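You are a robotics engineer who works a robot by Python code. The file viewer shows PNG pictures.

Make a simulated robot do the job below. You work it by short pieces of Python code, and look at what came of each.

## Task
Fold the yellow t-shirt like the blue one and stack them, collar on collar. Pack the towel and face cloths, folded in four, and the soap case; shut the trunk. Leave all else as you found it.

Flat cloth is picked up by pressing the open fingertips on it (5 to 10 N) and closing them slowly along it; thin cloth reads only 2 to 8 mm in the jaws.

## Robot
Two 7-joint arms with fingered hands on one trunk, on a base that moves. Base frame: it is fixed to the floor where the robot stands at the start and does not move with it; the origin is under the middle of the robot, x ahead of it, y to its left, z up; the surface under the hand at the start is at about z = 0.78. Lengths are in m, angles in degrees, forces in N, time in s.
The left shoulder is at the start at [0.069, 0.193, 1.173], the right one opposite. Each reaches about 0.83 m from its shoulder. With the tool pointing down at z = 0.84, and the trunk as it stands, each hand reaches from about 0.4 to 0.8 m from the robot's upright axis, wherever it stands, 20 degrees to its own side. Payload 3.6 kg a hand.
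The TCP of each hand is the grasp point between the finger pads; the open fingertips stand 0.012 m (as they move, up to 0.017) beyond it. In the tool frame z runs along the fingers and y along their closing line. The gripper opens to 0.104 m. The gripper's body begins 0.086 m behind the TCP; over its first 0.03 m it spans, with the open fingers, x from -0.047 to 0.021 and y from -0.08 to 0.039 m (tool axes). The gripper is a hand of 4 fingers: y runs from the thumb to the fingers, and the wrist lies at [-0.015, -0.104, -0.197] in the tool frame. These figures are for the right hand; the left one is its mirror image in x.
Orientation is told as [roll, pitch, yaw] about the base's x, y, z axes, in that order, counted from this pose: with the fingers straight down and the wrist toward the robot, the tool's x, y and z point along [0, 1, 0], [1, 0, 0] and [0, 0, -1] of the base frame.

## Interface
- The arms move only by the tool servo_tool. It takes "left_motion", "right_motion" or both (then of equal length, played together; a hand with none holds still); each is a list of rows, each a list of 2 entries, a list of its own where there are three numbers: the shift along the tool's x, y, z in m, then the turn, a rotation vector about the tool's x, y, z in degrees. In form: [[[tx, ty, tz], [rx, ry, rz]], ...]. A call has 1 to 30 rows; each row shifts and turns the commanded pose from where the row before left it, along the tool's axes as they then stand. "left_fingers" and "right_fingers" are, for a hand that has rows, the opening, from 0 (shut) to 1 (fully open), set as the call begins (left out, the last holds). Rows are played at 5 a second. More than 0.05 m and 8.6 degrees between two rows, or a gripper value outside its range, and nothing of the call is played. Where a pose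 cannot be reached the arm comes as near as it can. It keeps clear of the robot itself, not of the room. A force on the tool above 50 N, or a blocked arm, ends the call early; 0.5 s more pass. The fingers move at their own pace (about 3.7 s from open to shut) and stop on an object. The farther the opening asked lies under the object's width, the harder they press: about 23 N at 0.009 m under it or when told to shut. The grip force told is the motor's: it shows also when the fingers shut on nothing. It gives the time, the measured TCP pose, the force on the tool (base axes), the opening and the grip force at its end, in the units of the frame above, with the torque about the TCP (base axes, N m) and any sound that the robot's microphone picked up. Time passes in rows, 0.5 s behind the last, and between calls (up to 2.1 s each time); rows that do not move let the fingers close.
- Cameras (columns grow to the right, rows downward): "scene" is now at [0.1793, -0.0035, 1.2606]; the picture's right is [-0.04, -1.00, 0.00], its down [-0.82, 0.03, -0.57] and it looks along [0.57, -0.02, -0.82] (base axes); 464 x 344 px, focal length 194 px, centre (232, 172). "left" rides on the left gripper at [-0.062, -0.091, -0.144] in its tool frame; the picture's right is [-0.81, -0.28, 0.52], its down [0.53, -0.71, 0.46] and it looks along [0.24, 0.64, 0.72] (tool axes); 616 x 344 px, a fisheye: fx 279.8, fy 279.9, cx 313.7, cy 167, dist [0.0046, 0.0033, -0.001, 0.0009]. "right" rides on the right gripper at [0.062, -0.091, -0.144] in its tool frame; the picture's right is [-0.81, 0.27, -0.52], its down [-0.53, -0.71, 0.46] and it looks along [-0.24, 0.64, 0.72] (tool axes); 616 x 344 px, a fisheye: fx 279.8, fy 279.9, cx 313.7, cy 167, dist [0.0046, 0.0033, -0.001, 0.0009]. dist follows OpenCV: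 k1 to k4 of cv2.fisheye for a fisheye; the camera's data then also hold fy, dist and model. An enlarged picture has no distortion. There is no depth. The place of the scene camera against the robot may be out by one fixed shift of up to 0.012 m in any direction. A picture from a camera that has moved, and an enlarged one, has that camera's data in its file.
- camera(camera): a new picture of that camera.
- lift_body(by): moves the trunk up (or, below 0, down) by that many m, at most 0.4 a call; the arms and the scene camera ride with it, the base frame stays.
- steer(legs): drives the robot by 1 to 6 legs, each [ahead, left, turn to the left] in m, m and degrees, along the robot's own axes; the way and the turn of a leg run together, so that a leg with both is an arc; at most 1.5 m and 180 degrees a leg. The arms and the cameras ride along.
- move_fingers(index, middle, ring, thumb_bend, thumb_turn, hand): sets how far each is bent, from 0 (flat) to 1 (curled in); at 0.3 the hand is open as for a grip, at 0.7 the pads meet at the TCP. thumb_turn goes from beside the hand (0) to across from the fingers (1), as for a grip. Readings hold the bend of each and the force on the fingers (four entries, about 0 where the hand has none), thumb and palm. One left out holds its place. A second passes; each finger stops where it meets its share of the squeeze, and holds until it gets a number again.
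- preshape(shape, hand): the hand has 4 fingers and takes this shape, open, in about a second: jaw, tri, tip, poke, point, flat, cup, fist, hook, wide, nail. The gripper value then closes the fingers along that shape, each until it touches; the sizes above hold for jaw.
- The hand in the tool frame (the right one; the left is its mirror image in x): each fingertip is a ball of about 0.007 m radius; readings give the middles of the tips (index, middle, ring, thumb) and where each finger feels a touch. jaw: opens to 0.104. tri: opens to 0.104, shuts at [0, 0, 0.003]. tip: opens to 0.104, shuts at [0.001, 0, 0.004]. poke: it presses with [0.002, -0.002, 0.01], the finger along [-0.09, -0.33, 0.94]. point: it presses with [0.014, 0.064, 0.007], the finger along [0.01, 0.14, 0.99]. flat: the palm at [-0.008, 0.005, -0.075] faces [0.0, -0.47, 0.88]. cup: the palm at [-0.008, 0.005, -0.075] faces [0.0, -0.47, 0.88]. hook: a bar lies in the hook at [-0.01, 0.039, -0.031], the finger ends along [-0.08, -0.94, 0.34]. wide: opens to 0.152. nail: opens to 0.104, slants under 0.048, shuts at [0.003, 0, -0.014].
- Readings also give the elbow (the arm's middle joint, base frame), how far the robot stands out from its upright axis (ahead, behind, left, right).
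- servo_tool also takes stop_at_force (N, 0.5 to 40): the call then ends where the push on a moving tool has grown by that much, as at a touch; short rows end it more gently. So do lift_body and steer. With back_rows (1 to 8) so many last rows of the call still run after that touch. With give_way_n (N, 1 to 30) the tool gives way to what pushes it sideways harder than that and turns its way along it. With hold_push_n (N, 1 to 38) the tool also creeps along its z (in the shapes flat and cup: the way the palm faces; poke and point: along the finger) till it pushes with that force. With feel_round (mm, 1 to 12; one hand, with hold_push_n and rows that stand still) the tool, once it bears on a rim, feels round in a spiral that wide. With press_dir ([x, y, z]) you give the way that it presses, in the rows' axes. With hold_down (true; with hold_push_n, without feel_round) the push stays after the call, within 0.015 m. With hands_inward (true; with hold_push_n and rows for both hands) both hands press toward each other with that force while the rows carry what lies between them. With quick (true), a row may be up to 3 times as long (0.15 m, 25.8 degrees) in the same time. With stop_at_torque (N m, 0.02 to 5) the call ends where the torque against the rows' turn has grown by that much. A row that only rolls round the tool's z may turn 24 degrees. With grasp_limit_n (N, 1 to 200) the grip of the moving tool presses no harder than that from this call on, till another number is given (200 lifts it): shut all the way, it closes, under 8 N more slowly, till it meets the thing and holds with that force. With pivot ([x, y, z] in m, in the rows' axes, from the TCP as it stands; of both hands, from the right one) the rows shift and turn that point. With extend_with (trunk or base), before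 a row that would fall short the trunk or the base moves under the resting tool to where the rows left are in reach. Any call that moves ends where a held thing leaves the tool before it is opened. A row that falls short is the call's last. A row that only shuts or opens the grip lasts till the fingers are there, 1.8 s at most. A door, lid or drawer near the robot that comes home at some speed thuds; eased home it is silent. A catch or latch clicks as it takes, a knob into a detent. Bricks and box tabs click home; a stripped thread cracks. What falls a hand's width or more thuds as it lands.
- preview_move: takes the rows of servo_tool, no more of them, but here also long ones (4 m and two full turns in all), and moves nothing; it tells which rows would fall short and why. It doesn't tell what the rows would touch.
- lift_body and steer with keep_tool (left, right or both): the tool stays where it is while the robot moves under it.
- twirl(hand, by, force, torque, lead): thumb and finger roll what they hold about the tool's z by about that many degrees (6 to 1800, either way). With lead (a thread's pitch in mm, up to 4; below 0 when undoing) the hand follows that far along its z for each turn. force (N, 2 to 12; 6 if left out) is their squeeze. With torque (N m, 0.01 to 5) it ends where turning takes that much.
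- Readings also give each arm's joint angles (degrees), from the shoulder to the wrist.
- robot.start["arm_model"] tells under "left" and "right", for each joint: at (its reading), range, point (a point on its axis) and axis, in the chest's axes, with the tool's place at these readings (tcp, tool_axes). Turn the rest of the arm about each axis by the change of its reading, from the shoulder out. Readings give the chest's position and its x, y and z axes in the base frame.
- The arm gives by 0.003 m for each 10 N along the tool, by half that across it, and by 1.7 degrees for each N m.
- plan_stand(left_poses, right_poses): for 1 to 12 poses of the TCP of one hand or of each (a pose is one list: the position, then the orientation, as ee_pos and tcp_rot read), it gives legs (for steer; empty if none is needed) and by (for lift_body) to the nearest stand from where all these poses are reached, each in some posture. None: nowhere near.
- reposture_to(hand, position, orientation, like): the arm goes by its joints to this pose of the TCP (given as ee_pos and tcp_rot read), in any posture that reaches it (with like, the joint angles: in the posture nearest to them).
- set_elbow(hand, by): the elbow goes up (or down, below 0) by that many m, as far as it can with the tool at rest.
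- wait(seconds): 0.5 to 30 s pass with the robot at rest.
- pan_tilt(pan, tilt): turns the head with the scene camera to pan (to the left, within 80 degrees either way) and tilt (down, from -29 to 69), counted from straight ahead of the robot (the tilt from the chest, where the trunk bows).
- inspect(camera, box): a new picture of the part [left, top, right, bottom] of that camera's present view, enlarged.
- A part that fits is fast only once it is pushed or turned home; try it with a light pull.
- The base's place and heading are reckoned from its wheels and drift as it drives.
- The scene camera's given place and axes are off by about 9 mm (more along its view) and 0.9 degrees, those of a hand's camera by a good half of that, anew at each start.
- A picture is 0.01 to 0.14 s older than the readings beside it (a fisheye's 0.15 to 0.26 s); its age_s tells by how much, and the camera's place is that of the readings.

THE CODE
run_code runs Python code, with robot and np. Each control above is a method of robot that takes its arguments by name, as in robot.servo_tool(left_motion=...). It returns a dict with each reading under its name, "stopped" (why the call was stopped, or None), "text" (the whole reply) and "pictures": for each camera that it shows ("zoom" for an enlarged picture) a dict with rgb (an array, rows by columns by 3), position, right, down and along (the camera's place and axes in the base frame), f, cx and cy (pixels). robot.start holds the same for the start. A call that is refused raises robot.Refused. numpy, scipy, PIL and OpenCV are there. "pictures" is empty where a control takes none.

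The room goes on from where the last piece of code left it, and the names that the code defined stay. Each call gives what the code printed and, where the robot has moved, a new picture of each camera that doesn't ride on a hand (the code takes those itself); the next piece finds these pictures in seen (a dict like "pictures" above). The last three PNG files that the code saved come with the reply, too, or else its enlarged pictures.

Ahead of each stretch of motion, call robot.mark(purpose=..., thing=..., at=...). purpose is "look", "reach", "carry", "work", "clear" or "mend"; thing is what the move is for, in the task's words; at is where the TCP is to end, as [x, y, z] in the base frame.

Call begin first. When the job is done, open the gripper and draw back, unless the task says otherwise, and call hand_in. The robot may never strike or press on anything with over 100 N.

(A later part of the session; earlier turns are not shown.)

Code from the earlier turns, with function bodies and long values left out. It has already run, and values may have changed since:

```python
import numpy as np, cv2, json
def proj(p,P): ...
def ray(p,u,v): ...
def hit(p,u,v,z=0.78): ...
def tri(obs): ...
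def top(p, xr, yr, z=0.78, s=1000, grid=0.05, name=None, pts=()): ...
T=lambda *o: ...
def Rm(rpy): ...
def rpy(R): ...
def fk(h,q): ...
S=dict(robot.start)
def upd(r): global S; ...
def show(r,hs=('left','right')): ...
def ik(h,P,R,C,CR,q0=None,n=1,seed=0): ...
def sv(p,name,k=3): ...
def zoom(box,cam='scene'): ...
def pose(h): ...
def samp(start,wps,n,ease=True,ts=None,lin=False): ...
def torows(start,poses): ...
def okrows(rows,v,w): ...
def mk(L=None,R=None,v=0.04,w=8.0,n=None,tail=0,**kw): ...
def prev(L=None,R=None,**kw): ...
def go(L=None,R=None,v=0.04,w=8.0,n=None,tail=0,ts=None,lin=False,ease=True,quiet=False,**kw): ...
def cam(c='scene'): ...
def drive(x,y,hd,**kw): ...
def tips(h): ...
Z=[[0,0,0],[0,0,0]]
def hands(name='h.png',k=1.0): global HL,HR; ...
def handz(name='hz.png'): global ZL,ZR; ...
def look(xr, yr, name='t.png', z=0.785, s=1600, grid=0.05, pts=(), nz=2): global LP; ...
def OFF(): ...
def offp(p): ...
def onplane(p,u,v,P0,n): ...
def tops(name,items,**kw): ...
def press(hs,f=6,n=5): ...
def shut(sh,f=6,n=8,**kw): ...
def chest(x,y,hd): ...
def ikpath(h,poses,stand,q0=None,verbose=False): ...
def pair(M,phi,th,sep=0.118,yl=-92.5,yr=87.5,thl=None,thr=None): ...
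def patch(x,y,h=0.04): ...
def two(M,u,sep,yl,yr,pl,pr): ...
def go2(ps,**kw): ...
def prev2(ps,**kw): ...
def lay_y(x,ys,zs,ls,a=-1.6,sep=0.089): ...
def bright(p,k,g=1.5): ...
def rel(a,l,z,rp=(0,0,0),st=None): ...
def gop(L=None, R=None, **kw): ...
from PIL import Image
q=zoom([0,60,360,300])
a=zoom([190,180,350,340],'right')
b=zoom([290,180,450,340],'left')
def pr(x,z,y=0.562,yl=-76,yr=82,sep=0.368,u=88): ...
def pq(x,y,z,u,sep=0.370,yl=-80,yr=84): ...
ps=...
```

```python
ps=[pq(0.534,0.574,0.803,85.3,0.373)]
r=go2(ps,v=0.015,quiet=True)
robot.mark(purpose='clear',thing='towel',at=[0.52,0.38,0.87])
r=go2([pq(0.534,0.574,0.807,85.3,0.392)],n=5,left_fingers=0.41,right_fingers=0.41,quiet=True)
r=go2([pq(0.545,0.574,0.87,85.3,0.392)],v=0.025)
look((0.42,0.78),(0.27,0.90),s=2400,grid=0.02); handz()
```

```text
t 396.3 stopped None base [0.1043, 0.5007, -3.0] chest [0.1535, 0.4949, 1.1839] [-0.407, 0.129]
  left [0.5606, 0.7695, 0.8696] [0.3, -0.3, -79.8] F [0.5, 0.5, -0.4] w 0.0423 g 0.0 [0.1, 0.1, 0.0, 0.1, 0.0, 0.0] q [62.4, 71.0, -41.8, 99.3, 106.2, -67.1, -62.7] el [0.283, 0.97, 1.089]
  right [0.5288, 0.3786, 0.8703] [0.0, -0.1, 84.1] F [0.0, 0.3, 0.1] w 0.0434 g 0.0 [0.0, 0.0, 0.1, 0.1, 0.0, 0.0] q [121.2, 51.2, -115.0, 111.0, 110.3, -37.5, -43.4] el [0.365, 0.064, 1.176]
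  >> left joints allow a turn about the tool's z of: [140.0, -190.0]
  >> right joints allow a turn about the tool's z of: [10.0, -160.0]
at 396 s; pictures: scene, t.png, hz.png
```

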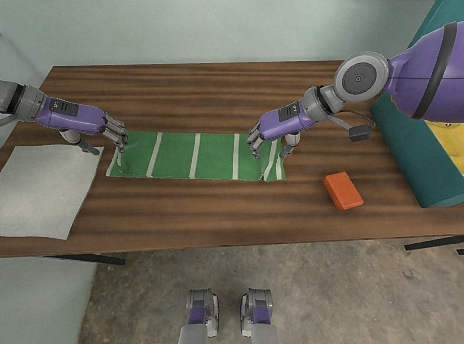

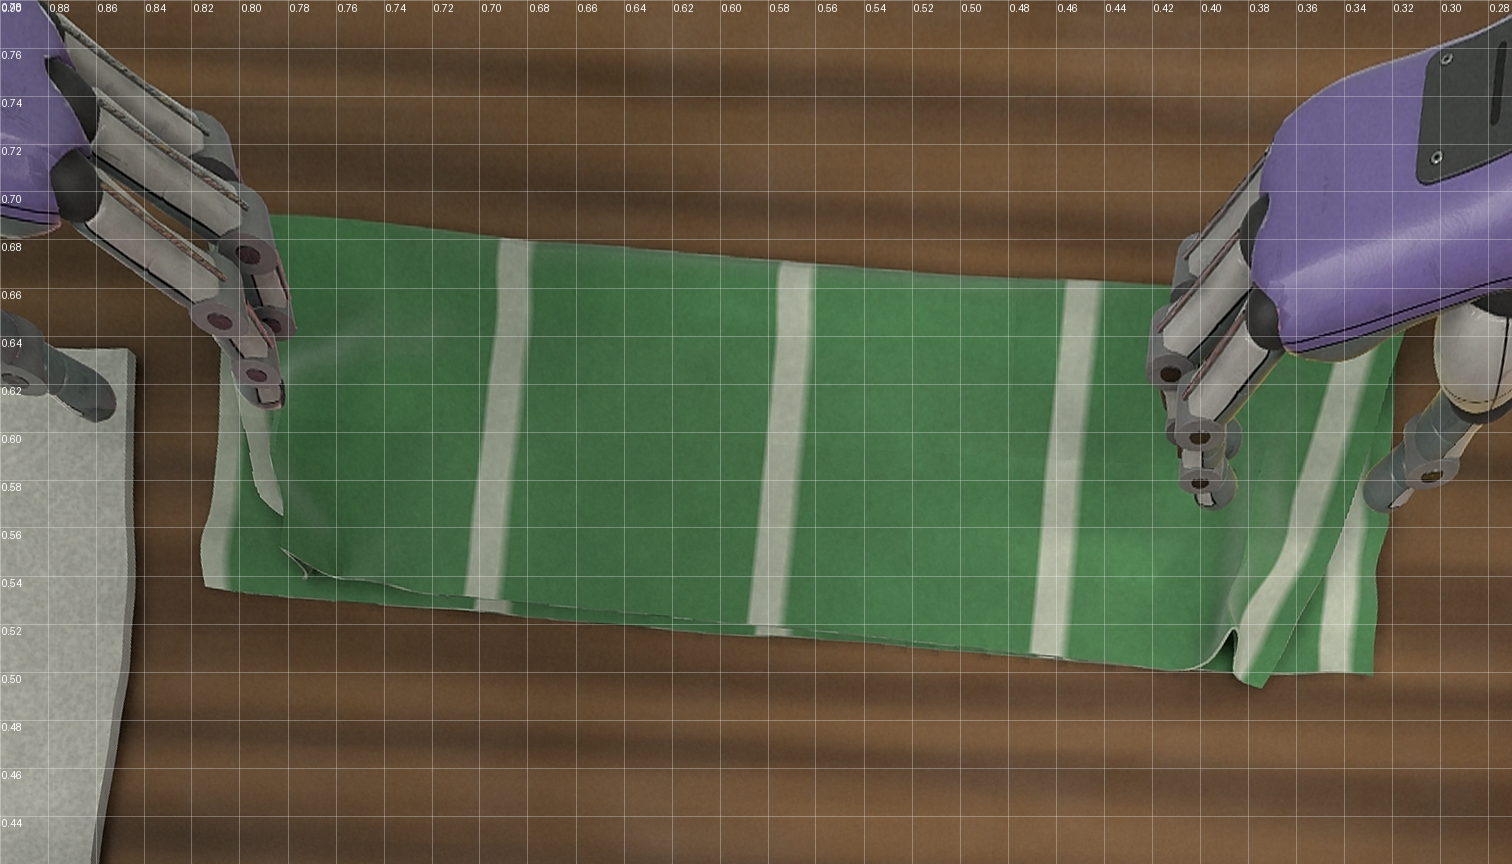

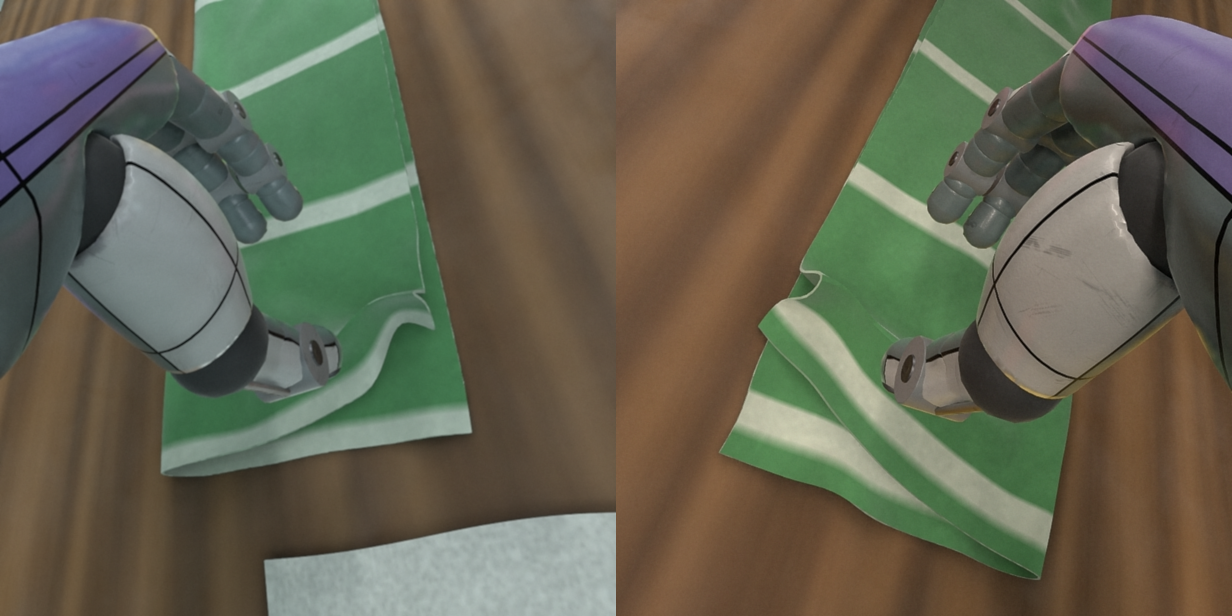

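```python
a=zoom([280,210,400,330],'left'); b=zoom([190,200,310,320],'right'); c=zoom([95,135,155,195]); d=zoom([240,135,300,195])
f=lambda p: np.array(Image.fromarray(p['rgb']).resize((616,616)))
print(a['rgb'].shape,c['rgb'].shape)
Image.fromarray(np.vstack([np.hstack([f(a),f(b)]),np.hstack([f(c),f(d)])])).save('ab.png')
```

```text
(616, 616, 3) (344, 464, 3)
at 396 s; pictures: ab.png
```

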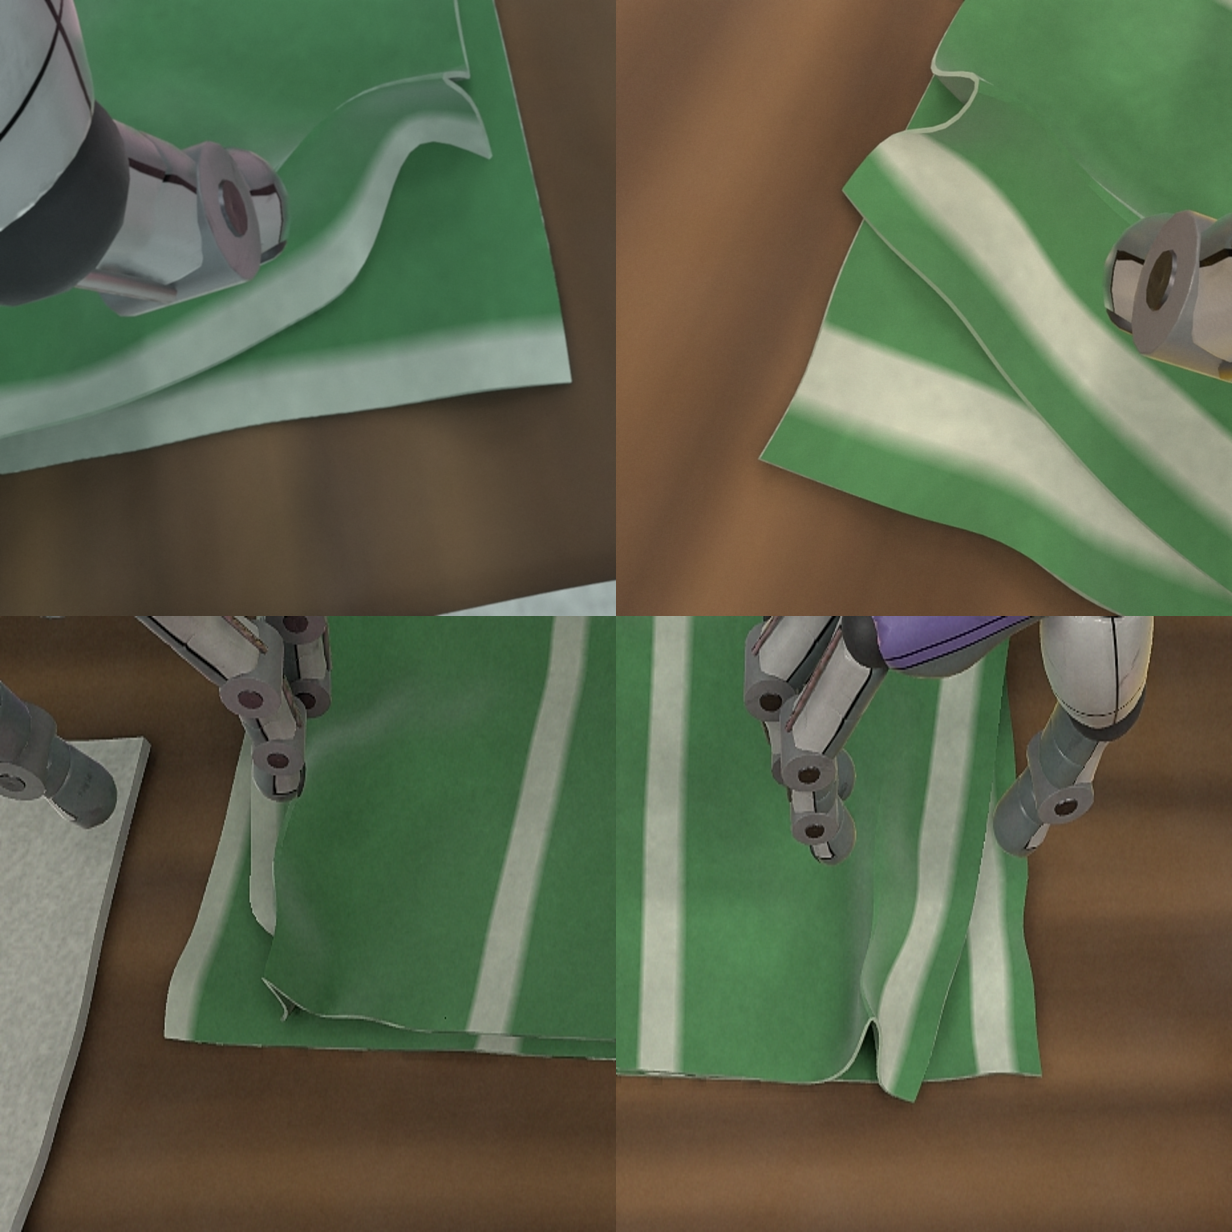

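```python
for n,(u,v) in dict(edge1=(340,295),edge2=(250,338),edge0=(378,235),stripe_in=(330,235),corner=(490,157),D=(571,382)).items(): print('L',n,hit(a,u,v,0.785).round(3))
for n,(u,v) in dict(corner=(843-616,190),A=(760-616,458),e1=(935-616,285),e2=(1000-616,372),s1=(960-616,190),s2=(1030-616,265),base=(935-616,70)).items(): print('R',n,hit(b,u,v,0.785).round(3))
top([a],(0.50,0.70),(0.72,0.84),z=0.785,s=5000,grid=0.01,name='t.png'); top([b],(0.47,0.67),(0.31,0.43),z=0.785,s=5000,grid=0.01,name='u.png')
```

```text
L edge1 [0.577 0.79  0.785]
L edge2 [0.598 0.793 0.785]
L edge0 [0.566 0.781 0.785]
L stripe_in [0.576 0.778 0.785]
L corner [0.54  0.773 0.785]
L D [0.537 0.814 0.785]
R corner [0.492 0.369 0.785]
R A [0.497 0.322 0.785]
R e1 [0.516 0.358 0.785]
R e2 [0.534 0.347 0.785]
R s1 [0.514 0.377 0.785]
R s2 [0.533 0.368 0.785]
R base [0.5   0.399 0.785]
at 396 s; pictures: t.png, u.png
```

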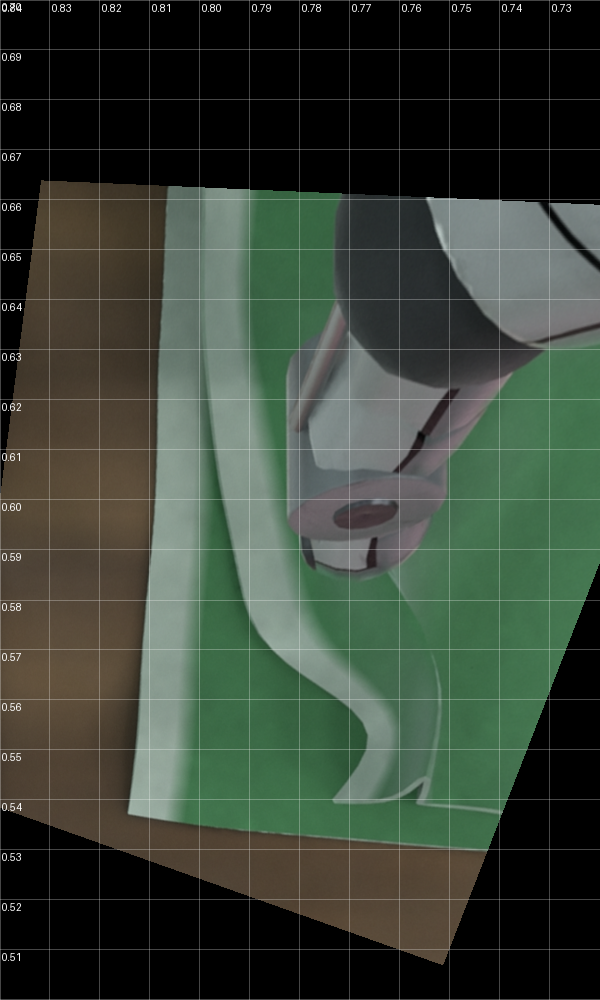

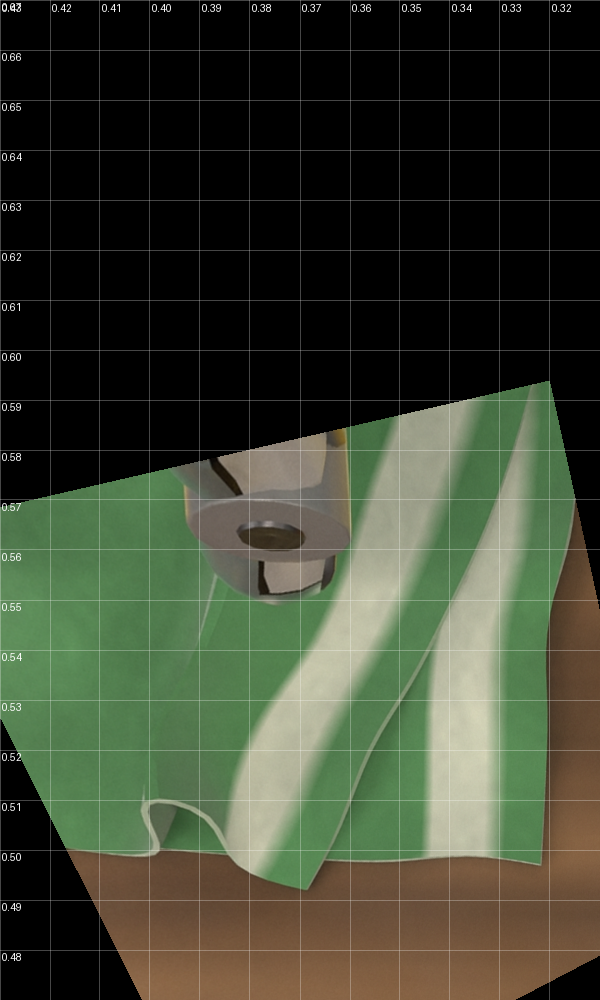

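```python
robot.mark(purpose='work',thing='towel',at=[0.52,0.396,0.795])
r=gop([[0.582,0.758,0.83,0,0,-80],[0.585,0.7565,0.803,0,0,-80]],[[0.521,0.394,0.83,0,0,84],[0.520,0.396,0.803,0,0,84]],v=0.02,quiet=True)
r=press(['left','right'],4,5)
mL=[[[0,-0.0105/4,0],[0,0,0]]]*4+[Z]*3; mR=[[[0,-0.0175/6,0],[0,0,0]]]*6+[Z]
r=upd(robot.servo_tool(left_motion=mL,right_motion=mR,left_fingers=0.61,right_fingers=0.75,hold_push_n=4)); show(r)
handz()
```

```text
5 rows: every row is in reach
left fingertips at the last pose, as now bent (base frame): [[0.584, 0.728, 0.799], [0.601, 0.731, 0.799], [0.618, 0.733, 0.803], [0.58, 0.785, 0.8]]
right fingertips at the last pose, as now bent (base frame): [[0.517, 0.425, 0.799], [0.534, 0.423, 0.799], [0.55, 0.422, 0.803], [0.517, 0.366, 0.8]]
t 399.2 stopped None base [0.1043, 0.5007, -3.0] chest [0.1538, 0.495, 1.1832] [-0.407, 0.129]
  left [0.5853, 0.7565, 0.7941] [0.0, 0.3, -80.3] F [1.0, 0.4, 0.2] w 0.0423 g 0.0 [0.1, 0.0, 0.0, 0.0, 0.0, 0.0] q [62.9, 60.9, -47.2, 87.6, 101.0, -64.6, -68.8] el [0.31, 0.942, 1.046]
  right [0.5199, 0.3957, 0.7948] [0.0, 0.0, 84.1] F [0.0, 0.3, 0.3] w 0.0434 g 0.0 [0.1, 0.0, 0.0, 0.0, 0.0, 0.0] q [113.0, 45.6, -119.0, 106.5, 104.6, -28.2, -43.0] el [0.385, 0.085, 1.141]
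  >> left joints allow a turn about the tool's z of: [130.0, -150.0]
  >> right joints allow a turn about the tool's z of: [0.0, -160.0]
t 401.1 stopped None base [0.1043, 0.5007, -3.0] chest [0.1533, 0.4951, 1.1832] [-0.407, 0.129]
  left [0.5831, 0.7669, 0.7932] [0.1, 0.1, -80.2] F [0.5, -0.5, 4.8] w 0.0577 g 7.0 [0.0, 0.1, 0.0, 0.0, 0.1, 0.0] q [62.1, 61.7, -46.6, 86.7, 102.2, -64.8, -70.7] el [0.306, 0.945, 1.048]
  right [0.5179, 0.3791, 0.7934] [-0.1, 0.0, 84.1] F [0.4, 2.3, 4.1] w 0.0668 g 1.5 [0.0, 0.1, 0.0, 0.1, 0.0, 0.1] q [112.1, 48.4, -118.1, 106.7, 105.6, -29.4, -46.3] el [0.374, 0.074, 1.138]
  >> left joints allow a turn about the tool's z of: [130.0, -150.0]
  >> right joints allow a turn about the tool's z of: [0.0, -160.0]
at 401 s; pictures: scene, hz.png
```

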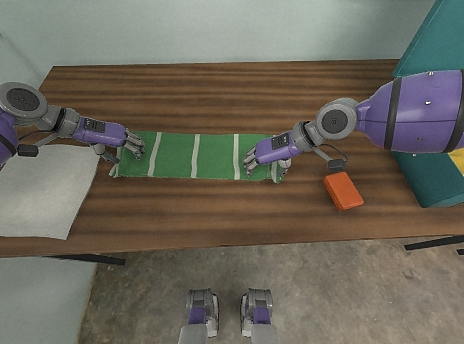

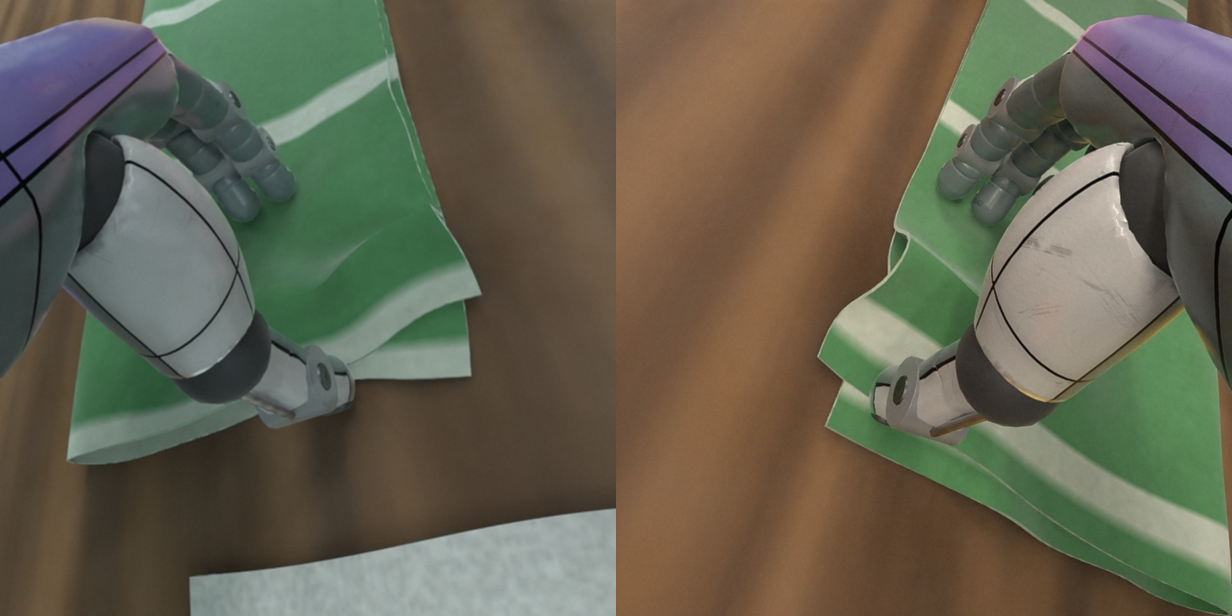

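```python
robot.mark(purpose='reach',thing='towel',at=[0.538,0.573,0.80])
L=[[0.584,0.765,0.82,0,0,-81],[0.62,0.68,0.855,0,0,-88],[0.637,0.565,0.84,0,0,-94.7]]
R=[[0.518,0.381,0.82,0,0,84],[0.528,0.47,0.855,0,0,85],[0.538,0.573,0.84,0,0,85.3]]
r=gop(L,R,v=0.03,left_fingers=0.52,right_fingers=0.42)
look((0.42,0.78),(0.27,0.90),s=2400,grid=0.02); hands(); handz()
tops('u.png',[(HL,(0.46,0.72),(0.28,0.86),{}),(HR,(0.46,0.72),(0.28,0.86),{})]) if False else None
top([HL],(0.46,0.72),(0.28,0.86),z=0.784,s=2400,grid=0.02,name='u.png'); top([HR],(0.46,0.72),(0.28,0.86),z=0.784,s=2400,grid=0.02,name='v.png')
Image.fromarray(np.vstack([np.array(Image.open('u.png')),np.array(Image.open('v.png'))])).save('u.png')
look((0.42,0.78),(0.27,0.90),s=2400,grid=0.02)
```

```text
13 rows: every row is in reach
left fingertips at the last pose, as now bent (base frame): [[0.629, 0.535, 0.833], [0.646, 0.532, 0.833], [0.663, 0.535, 0.837], [0.64, 0.592, 0.835]]
right fingertips at the last pose, as now bent (base frame): [[0.536, 0.614, 0.833], [0.553, 0.61, 0.833], [0.568, 0.604, 0.837], [0.535, 0.532, 0.834]]
t 402.7 stopped stopped in row 3 (right hand): the held thing left the tool; the commanded pose is now the measured one base [0.1043, 0.5007, -3.0] chest [0.1538, 0.4949, 1.1831] [-0.407, 0.129]
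  left [0.5854, 0.7619, 0.8221] [0.0, 0.2, -81.2] F [0.2, 0.3, -0.2] w 0.0528 g 0.1 [0.0, 0.0, 0.0, 0.0, 0.0, 0.0] q [64.5, 62.7, -45.6, 89.5, 102.3, -67.9, -67.8] el [0.309, 0.948, 1.057]
  right [0.5184, 0.382, 0.8213] [-0.2, 0.3, 84.1] F [0.0, 0.2, 0.3] w 0.0374 g 0.1 [0.0, 0.0, 0.0, 0.1, 0.0, 0.0] q [115.6, 49.5, -117.1, 109.7, 104.8, -32.1, -42.6] el [0.371, 0.07, 1.152]
  >> left joints allow a turn about the tool's z of: [130.0, -200.0]
  >> right joints allow a turn about the tool's z of: [10.0, -160.0]
  >> stopped in row 3 (right hand): the held thing left the tool; the commanded pose is now the measured one
at 403 s; pictures: scene, v.png, u.png, t.png
```

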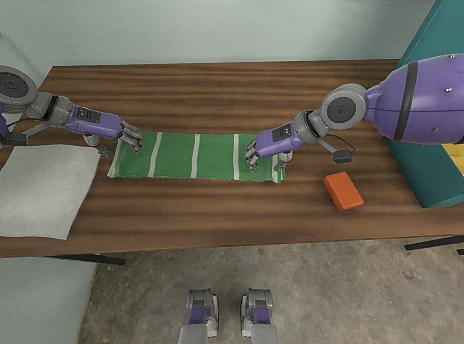

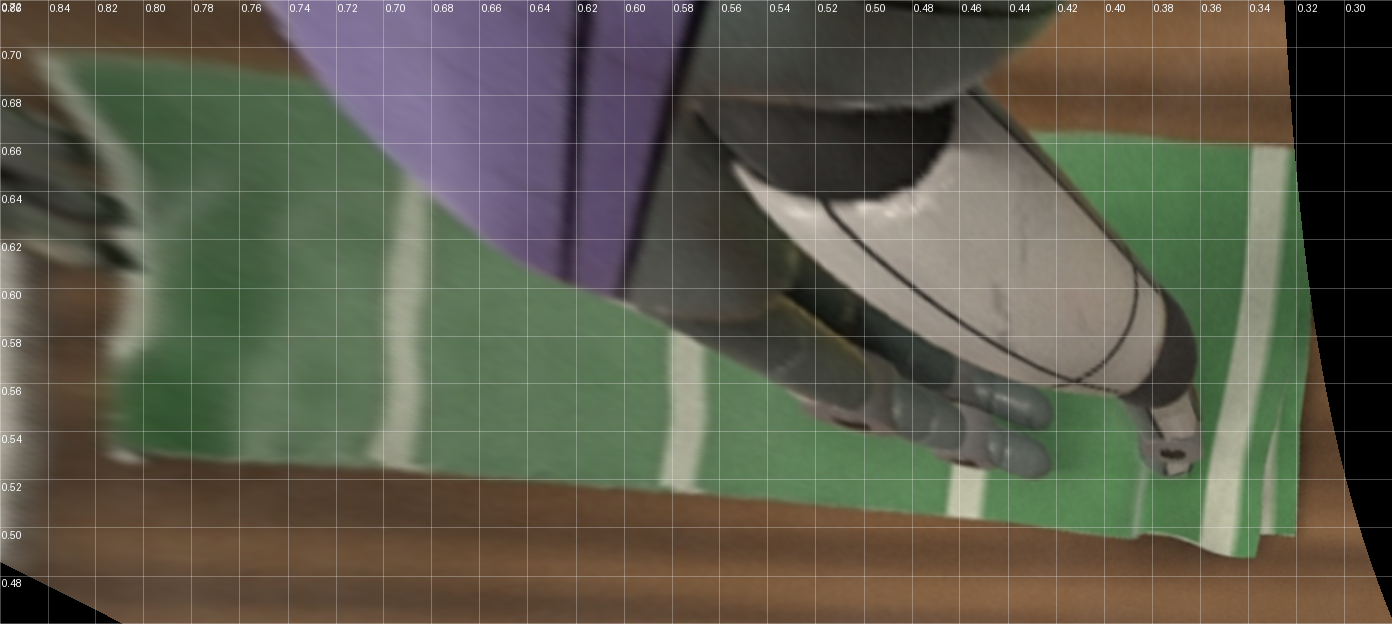

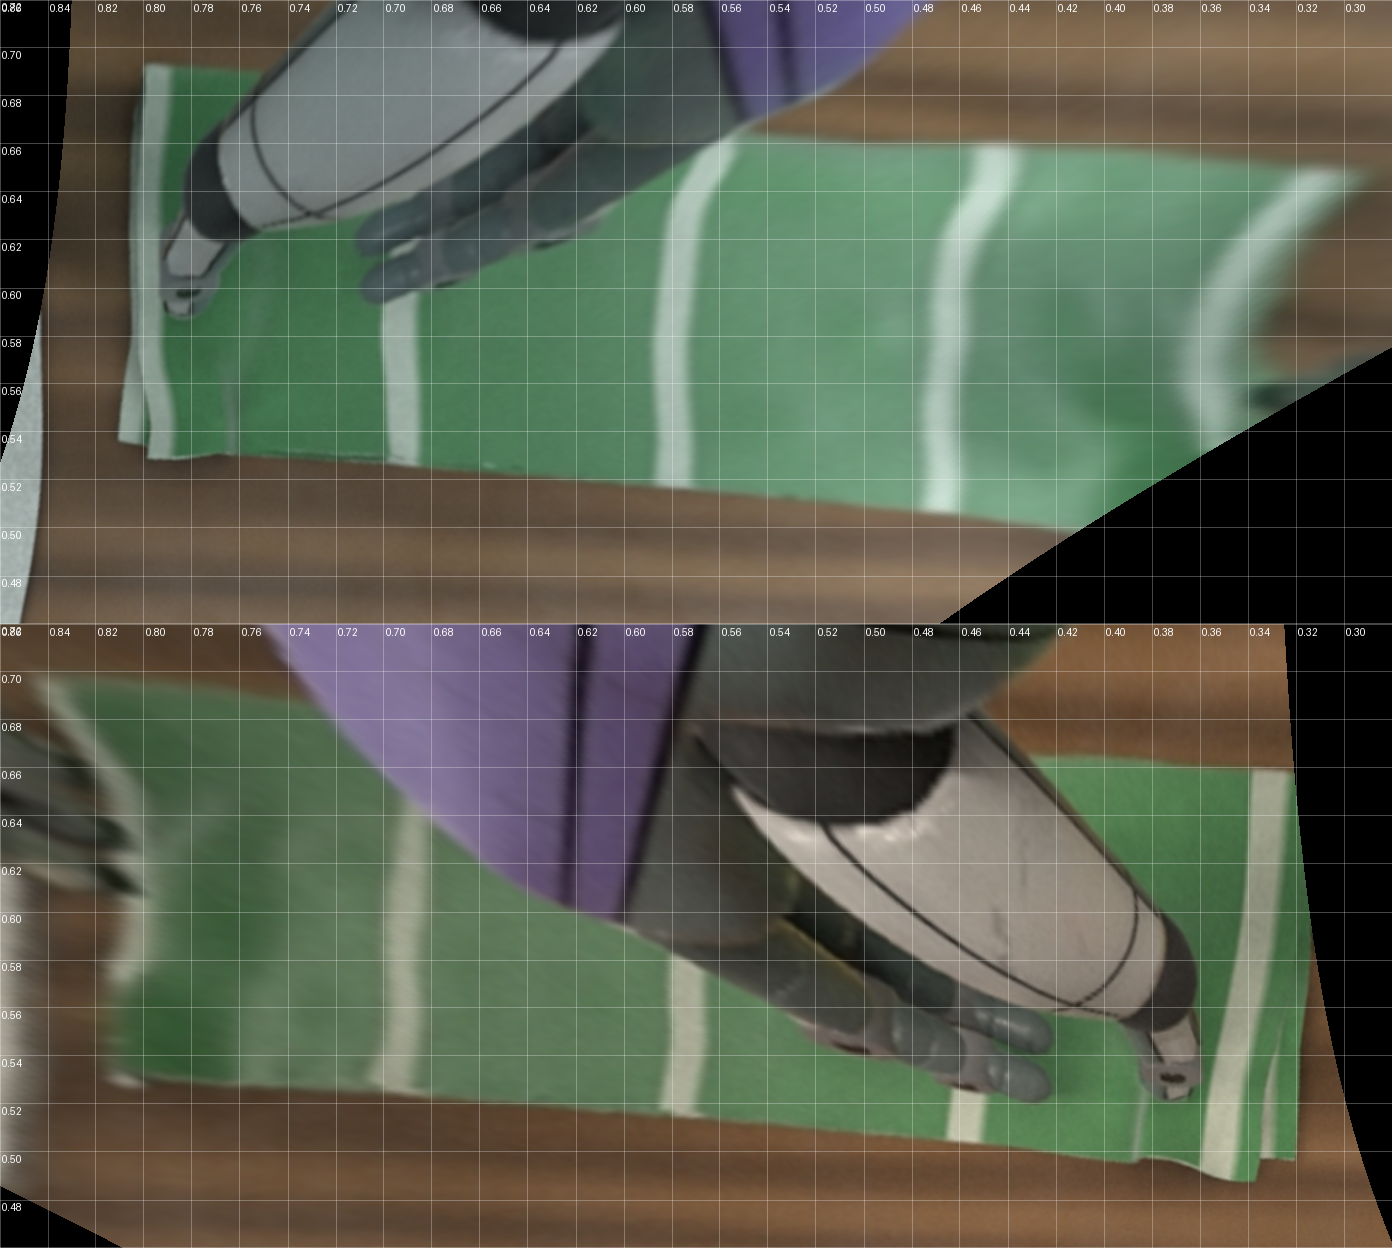

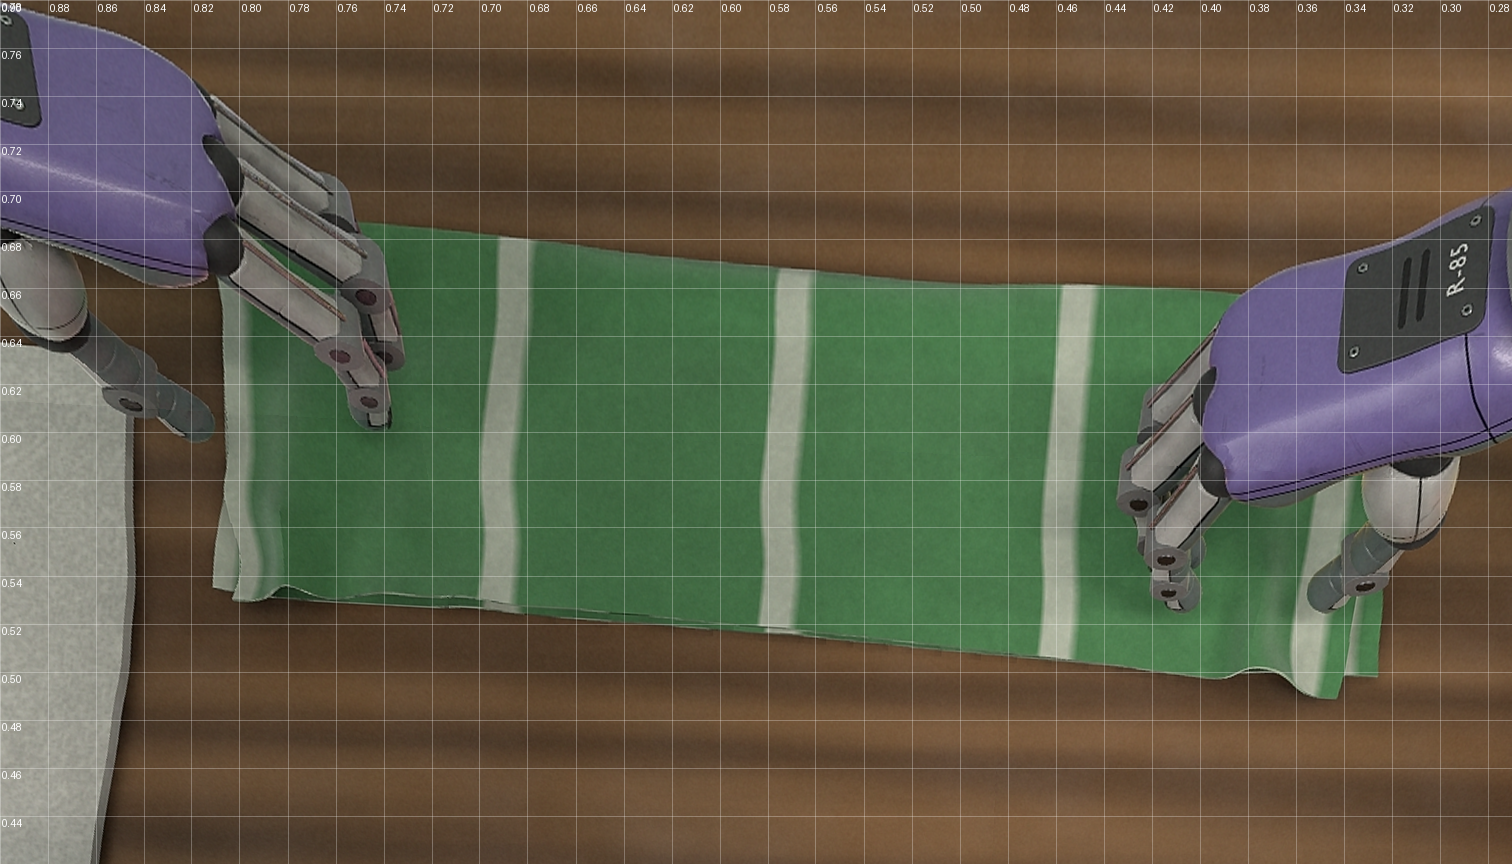

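```python
robot.mark(purpose='reach',thing='towel',at=[0.537,0.574,0.80])
L=[[0.618,0.68,0.85,0,0,-88],[0.637,0.567,0.838,0,0,-94],[0.637,0.567,0.812,0,0,-94]]
R=[[0.528,0.47,0.85,0,0,85],[0.537,0.574,0.838,0,0,86],[0.537,0.574,0.808,0,0,86]]
r=gop(L,R,v=0.03,left_fingers=0.52,right_fingers=0.42)
print(tips('left'),tips('right'))
handz()
# check the way ahead: hang, carry and lay in the trunk
st=(0.10,-0.33,-2)
ps=lay_y(0.612,[-0.17,-0.235,-0.28,-0.35,-0.42,-0.465],[1.16,1.07,1.025,0.965,0.895,0.835],[0,0,0,0,4,8],a=-2,sep=0.098)
print(ikpath('left',[p[0] for p in ps],st,verbose=True)); print(ikpath('right',[p[1] for p in ps],st,verbose=True))
```

```text
13 rows: every row is in reach
left fingertips at the last pose, as now bent (base frame): [[0.629, 0.534, 0.808], [0.646, 0.532, 0.808], [0.662, 0.531, 0.811], [0.639, 0.601, 0.81]]
right fingertips at the last pose, as now bent (base frame): [[0.533, 0.602, 0.804], [0.55, 0.601, 0.804], [0.566, 0.601, 0.808], [0.535, 0.545, 0.805]]
t 405.9 stopped None base [0.1043, 0.5007, -3.0] chest [0.1538, 0.4949, 1.1831] [-0.407, 0.129]
  left [0.6371, 0.5672, 0.8119] [0.0, -0.3, -93.9] F [0.4, 0.5, 0.2] w 0.0528 g 0.0 [0.1, 0.0, 0.0, 0.0, 0.0, 0.1] q [78.3, 32.7, -54.6, 77.1, 88.3, -73.3, -61.7] el [0.413, 0.823, 1.012]
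  right [0.5367, 0.5742, 0.8081] [0.0, -0.2, 86.2] F [-0.5, 0.4, 0.0] w 0.042 g 0.0 [0.0, 0.1, 0.1, 0.0, 0.0, 0.1] q [113.7, 15.9, -116.6, 94.4, 94.4, -26.4, -16.4] el [0.463, 0.225, 1.14]
  >> left joints allow a turn about the tool's z of: [110.0, -70.0]
  >> right joints allow a turn about the tool's z of: [0.0, -80.0]
[[0.6291 0.535  0.8083]
 [0.6454 0.5323 0.8077]
 [0.6631 0.5312 0.8119]
 [0.6396 0.601  0.81  ]] [[0.5326 0.603  0.8041]
 [0.5498 0.6022 0.8039]
 [0.5652 0.6015 0.8082]
 [0.5343 0.5446 0.8051]]
   left [  0.67  -0.17   1.16   0.     0.   -92.  ] True [ 118.   32.  -47.   59.  101. -108.  -53.] [ 0.46 -0.    1.2 ] [ 0.69 -0.07  1.36]
   left [  0.67  -0.24   1.07   0.     0.   -92.  ] True [106.  30. -49.  72.  98. -96. -48.] [ 0.46 -0.01  1.14] [ 0.69 -0.13  1.27]
   left [  0.67  -0.28   1.02   0.     0.   -92.  ] True [102.  27. -52.  74.  95. -90. -46.] [ 0.46 -0.03  1.11] [ 0.69 -0.18  1.22]
   left [  0.66  -0.35   0.96   0.     0.   -92.  ] True [ 98.  19. -56.  72.  89. -82. -45.] [ 0.47 -0.07  1.08] [ 0.68 -0.25  1.16]
   left [  0.66  -0.42   0.9    0.    -4.   -92.  ] True [ 92.  10. -58.  64.  85. -72. -49.] [ 0.46 -0.12  1.05] [ 0.68 -0.3   1.08]
   left [  0.66  -0.47   0.84   0.    -8.   -92.  ] True [ 87.   3. -59.  52.  85. -64. -58.] [ 0.45 -0.16  1.03] [ 0.68 -0.34  1.02]
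++++++
   right [ 0.57 -0.17  1.16  0.    0.   88.  ] True [140.   3. -88.  70. 124. -66. -22.] [ 0.45 -0.52  1.29] [ 0.58 -0.27  1.36]
   right [ 0.57 -0.23  1.07  0.    0.   88.  ] True [133.  17. -93.  89. 118. -56. -22.] [ 0.46 -0.6   1.25] [ 0.58 -0.34  1.27]
   right [ 0.57 -0.28  1.02  0.    0.   88.  ] True [129.  25. -96.  96. 115. -53. -25.] [ 0.45 -0.64  1.23] [ 0.58 -0.38  1.22]
   right [ 0.57 -0.35  0.96  0.    0.   88.  ] True [123.  36. -99. 102. 112. -50. -33.] [ 0.42 -0.7   1.19] [ 0.58 -0.45  1.16]
   right [ 0.56 -0.42  0.9   0.    4.   88.  ] True [ 118.   44. -104.  103.  109.  -50.  -41.] [ 0.4  -0.73  1.17] [ 0.58 -0.51  1.1 ]
   right [ 0.56 -0.46  0.84  0.    8.   88.  ] True [ 113.   46. -107.   99.  105.  -48.  -47.] [ 0.39 -0.74  1.15] [ 0.57 -0.54  1.04]
++++++
at 406 s; pictures: scene, hz.png
```

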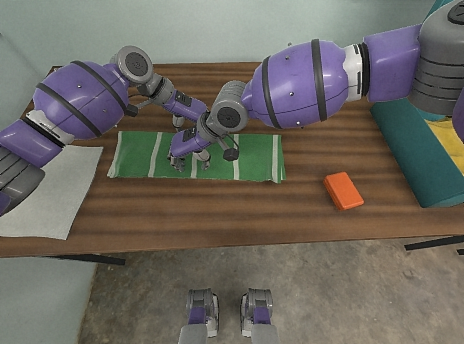

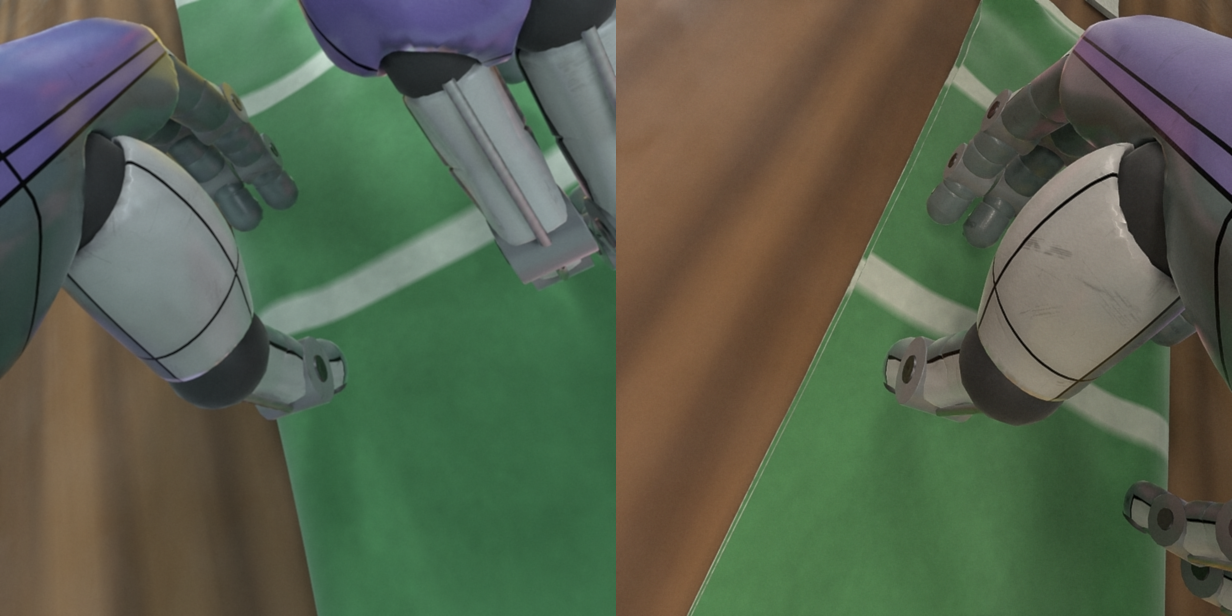

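```python
robot.mark(purpose='work',thing='towel',at=[0.537,0.574,0.795])
r=go([[0.637,0.567,0.801,0,0,-94]],[[0.537,0.574,0.801,0,0,86]],v=0.01,quiet=True)
r=press(['left','right'],6.5,6)
r=shut(dict(left=0,right=0),6.5,10)
handz()
```

```text
t 408.4 stopped None base [0.1043, 0.5007, -3.0] chest [0.1528, 0.4949, 1.1831] [-0.407, 0.129]
  left [0.6367, 0.566, 0.7932] [0.1, -0.2, -93.9] F [-0.2, 1.1, 7.9] w 0.0528 g 0.0 [0.1, 0.0, 0.1, 0.1, 0.1, 0.0] q [76.9, 31.5, -54.8, 74.8, 87.5, -71.9, -63.8] el [0.411, 0.817, 1.005]
  right [0.5372, 0.5741, 0.7937] [-0.2, 0.1, 85.9] F [0.1, -0.2, 7.5] w 0.0427 g 0.1 [0.0, 0.0, 0.1, 0.0, 0.1, 0.1] q [111.8, 15.2, -116.9, 92.6, 93.4, -25.8, -16.8] el [0.463, 0.229, 1.129]
  >> left joints allow a turn about the tool's z of: [80.0, -70.0]
  >> right joints allow a turn about the tool's z of: [0.0, 0.0]
t 412.9 stopped None base [0.1043, 0.5007, -3.0] chest [0.1527, 0.495, 1.1831] [-0.407, 0.129]
  left [0.6361, 0.5661, 0.7939] [-0.1, 0.0, -94.0] F [-2.0, 0.3, 7.3] w 0.0 g 22.8 [0.0, 0.0, 0.0, 0.0, 0.0, 0.1] q [77.0, 31.5, -54.8, 74.9, 87.4, -72.2, -63.6] el [0.411, 0.817, 1.005]
  right [0.5379, 0.5753, 0.7949] [-0.2, 0.0, 86.0] F [0.7, 1.0, 6.0] w 0.0 g 23.2 [0.1, 0.0, 0.0, 0.0, 0.1, 0.1] q [111.8, 15.2, -116.6, 92.5, 93.5, -26.0, -16.9] el [0.463, 0.229, 1.129]
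  >> left joints allow a turn about the tool's z of: [80.0, -70.0]
  >> right joints allow a turn about the tool's z of: [0.0, 0.0]
[[[-0.0059, 0.0062, 0.0041], [0.0105, 0.0043, 0.0044], [0.0279, -0.0005, 0.0001], [0.0006, -0.0085, 0.0025]], [[0.0053, 0.0018, 0.0043], [-0.0113, 0.0019, 0.0055], [-0.0276, 0.0003, 0.0008], [-0.0009, -0.0126, 0.0033]]]
at 413 s; pictures: scene, hz.png
```

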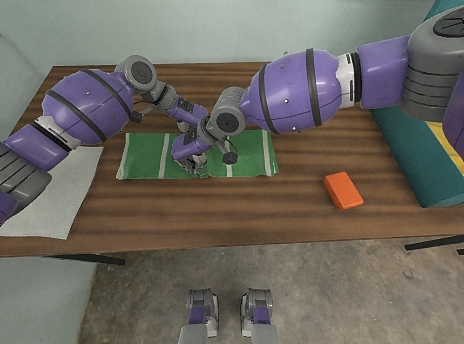

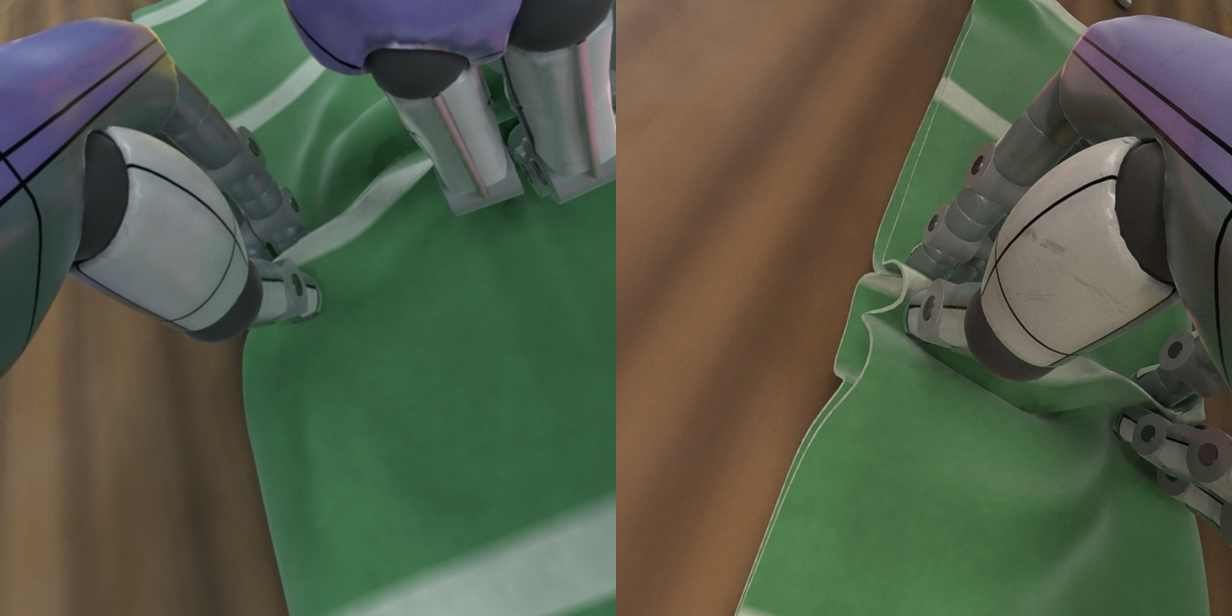

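```python
robot.mark(purpose='work',thing='towel',at=[0.54,0.59,1.16])
ps=[two([0.587,0.5705,z],-4,s,-94,86,0,0) for z,s in ((0.83,0.098),(0.90,0.097),(1.04,0.097))]+[two([0.60,0.60,1.165],-3,0.097,-93,87,0,0)]
r=prev([p[0] for p in ps],[p[1] for p in ps]); 
if 'every row is in reach' in r['text']:
    r=go2(ps[:1],v=0.015,quiet=True); print(S['left_fingertips'],S['right_fingertips'],r['stopped'])
    if not r['stopped']: r=go2(ps[1:],v=0.04)
hands()
```

```text
12 rows: every row is in reach
left fingertips at the last pose, as now bent (base frame): [[0.642, 0.591, 1.158], [0.659, 0.592, 1.158], [0.677, 0.596, 1.161], [0.65, 0.606, 1.159]]
right fingertips at the last pose, as now bent (base frame): [[0.548, 0.605, 1.157], [0.564, 0.604, 1.156], [0.58, 0.601, 1.16], [0.553, 0.589, 1.158]]
[[-0.0049, 0.0058, 0.0042], [0.0115, 0.0039, 0.0052], [0.0279, -0.0005, 0.0001], [0.0006, -0.0085, 0.0025]] [[0.0053, 0.0018, 0.0043], [-0.0113, 0.0019, 0.0055], [-0.0275, 0.0005, 0.0015], [-0.0007, -0.0117, 0.0031]] None
t 416.9 stopped None base [0.1043, 0.5007, -3.0] chest [0.154, 0.4949, 1.1826] [-0.407, 0.129]
  left [0.648, 0.5975, 1.1646] [0.2, 0.0, -93.1] F [0.2, 0.5, -0.6] w 0.0 g 23.0 [0.0, 0.1, 0.0, 0.0, 0.1, 0.1] q [115.3, 30.1, -44.3, 71.3, 101.6, -105.8, -41.7] el [0.469, 0.81, 1.182]
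  right [0.5507, 0.6038, 1.1649] [0.2, 0.0, 86.5] F [0.1, 0.2, 0.2] w 0.0 g 22.8 [0.0, 0.0, 0.0, 0.0, 0.0, 0.0] q [142.8, 13.6, -88.8, 84.7, 124.9, -63.6, -18.0] el [0.439, 0.242, 1.306]
  >> left joints allow a turn about the tool's z of: [30.0, -70.0]
  >> right joints allow a turn about the tool's z of: [30.0, -70.0]
at 417 s; pictures: scene, h.png
```

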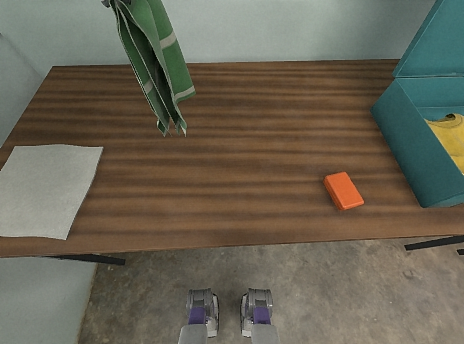

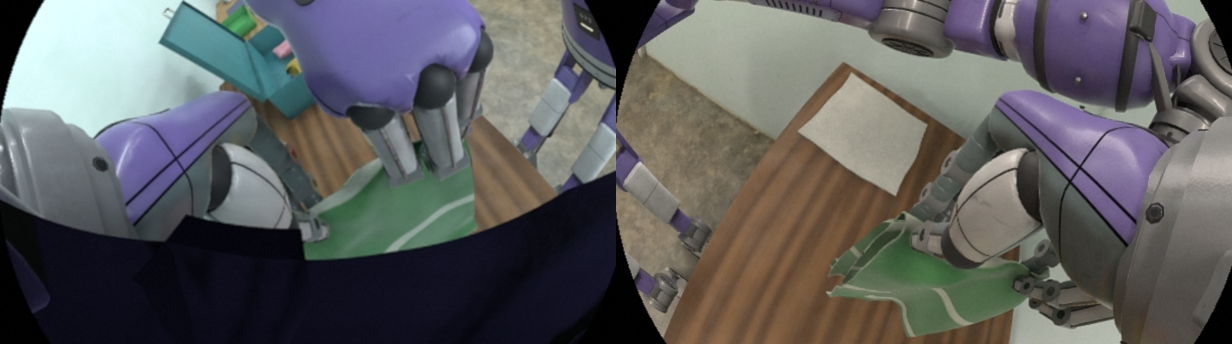

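```python
a=zoom([90,0,230,150]); b=zoom([190,190,350,344],'right')
sv(a,'a.png',2); sv(b,'b.png',1); print(a['rgb'].shape)
```

```text
(344, 464, 3)
at 420 s; pictures: a.png, b.png
```

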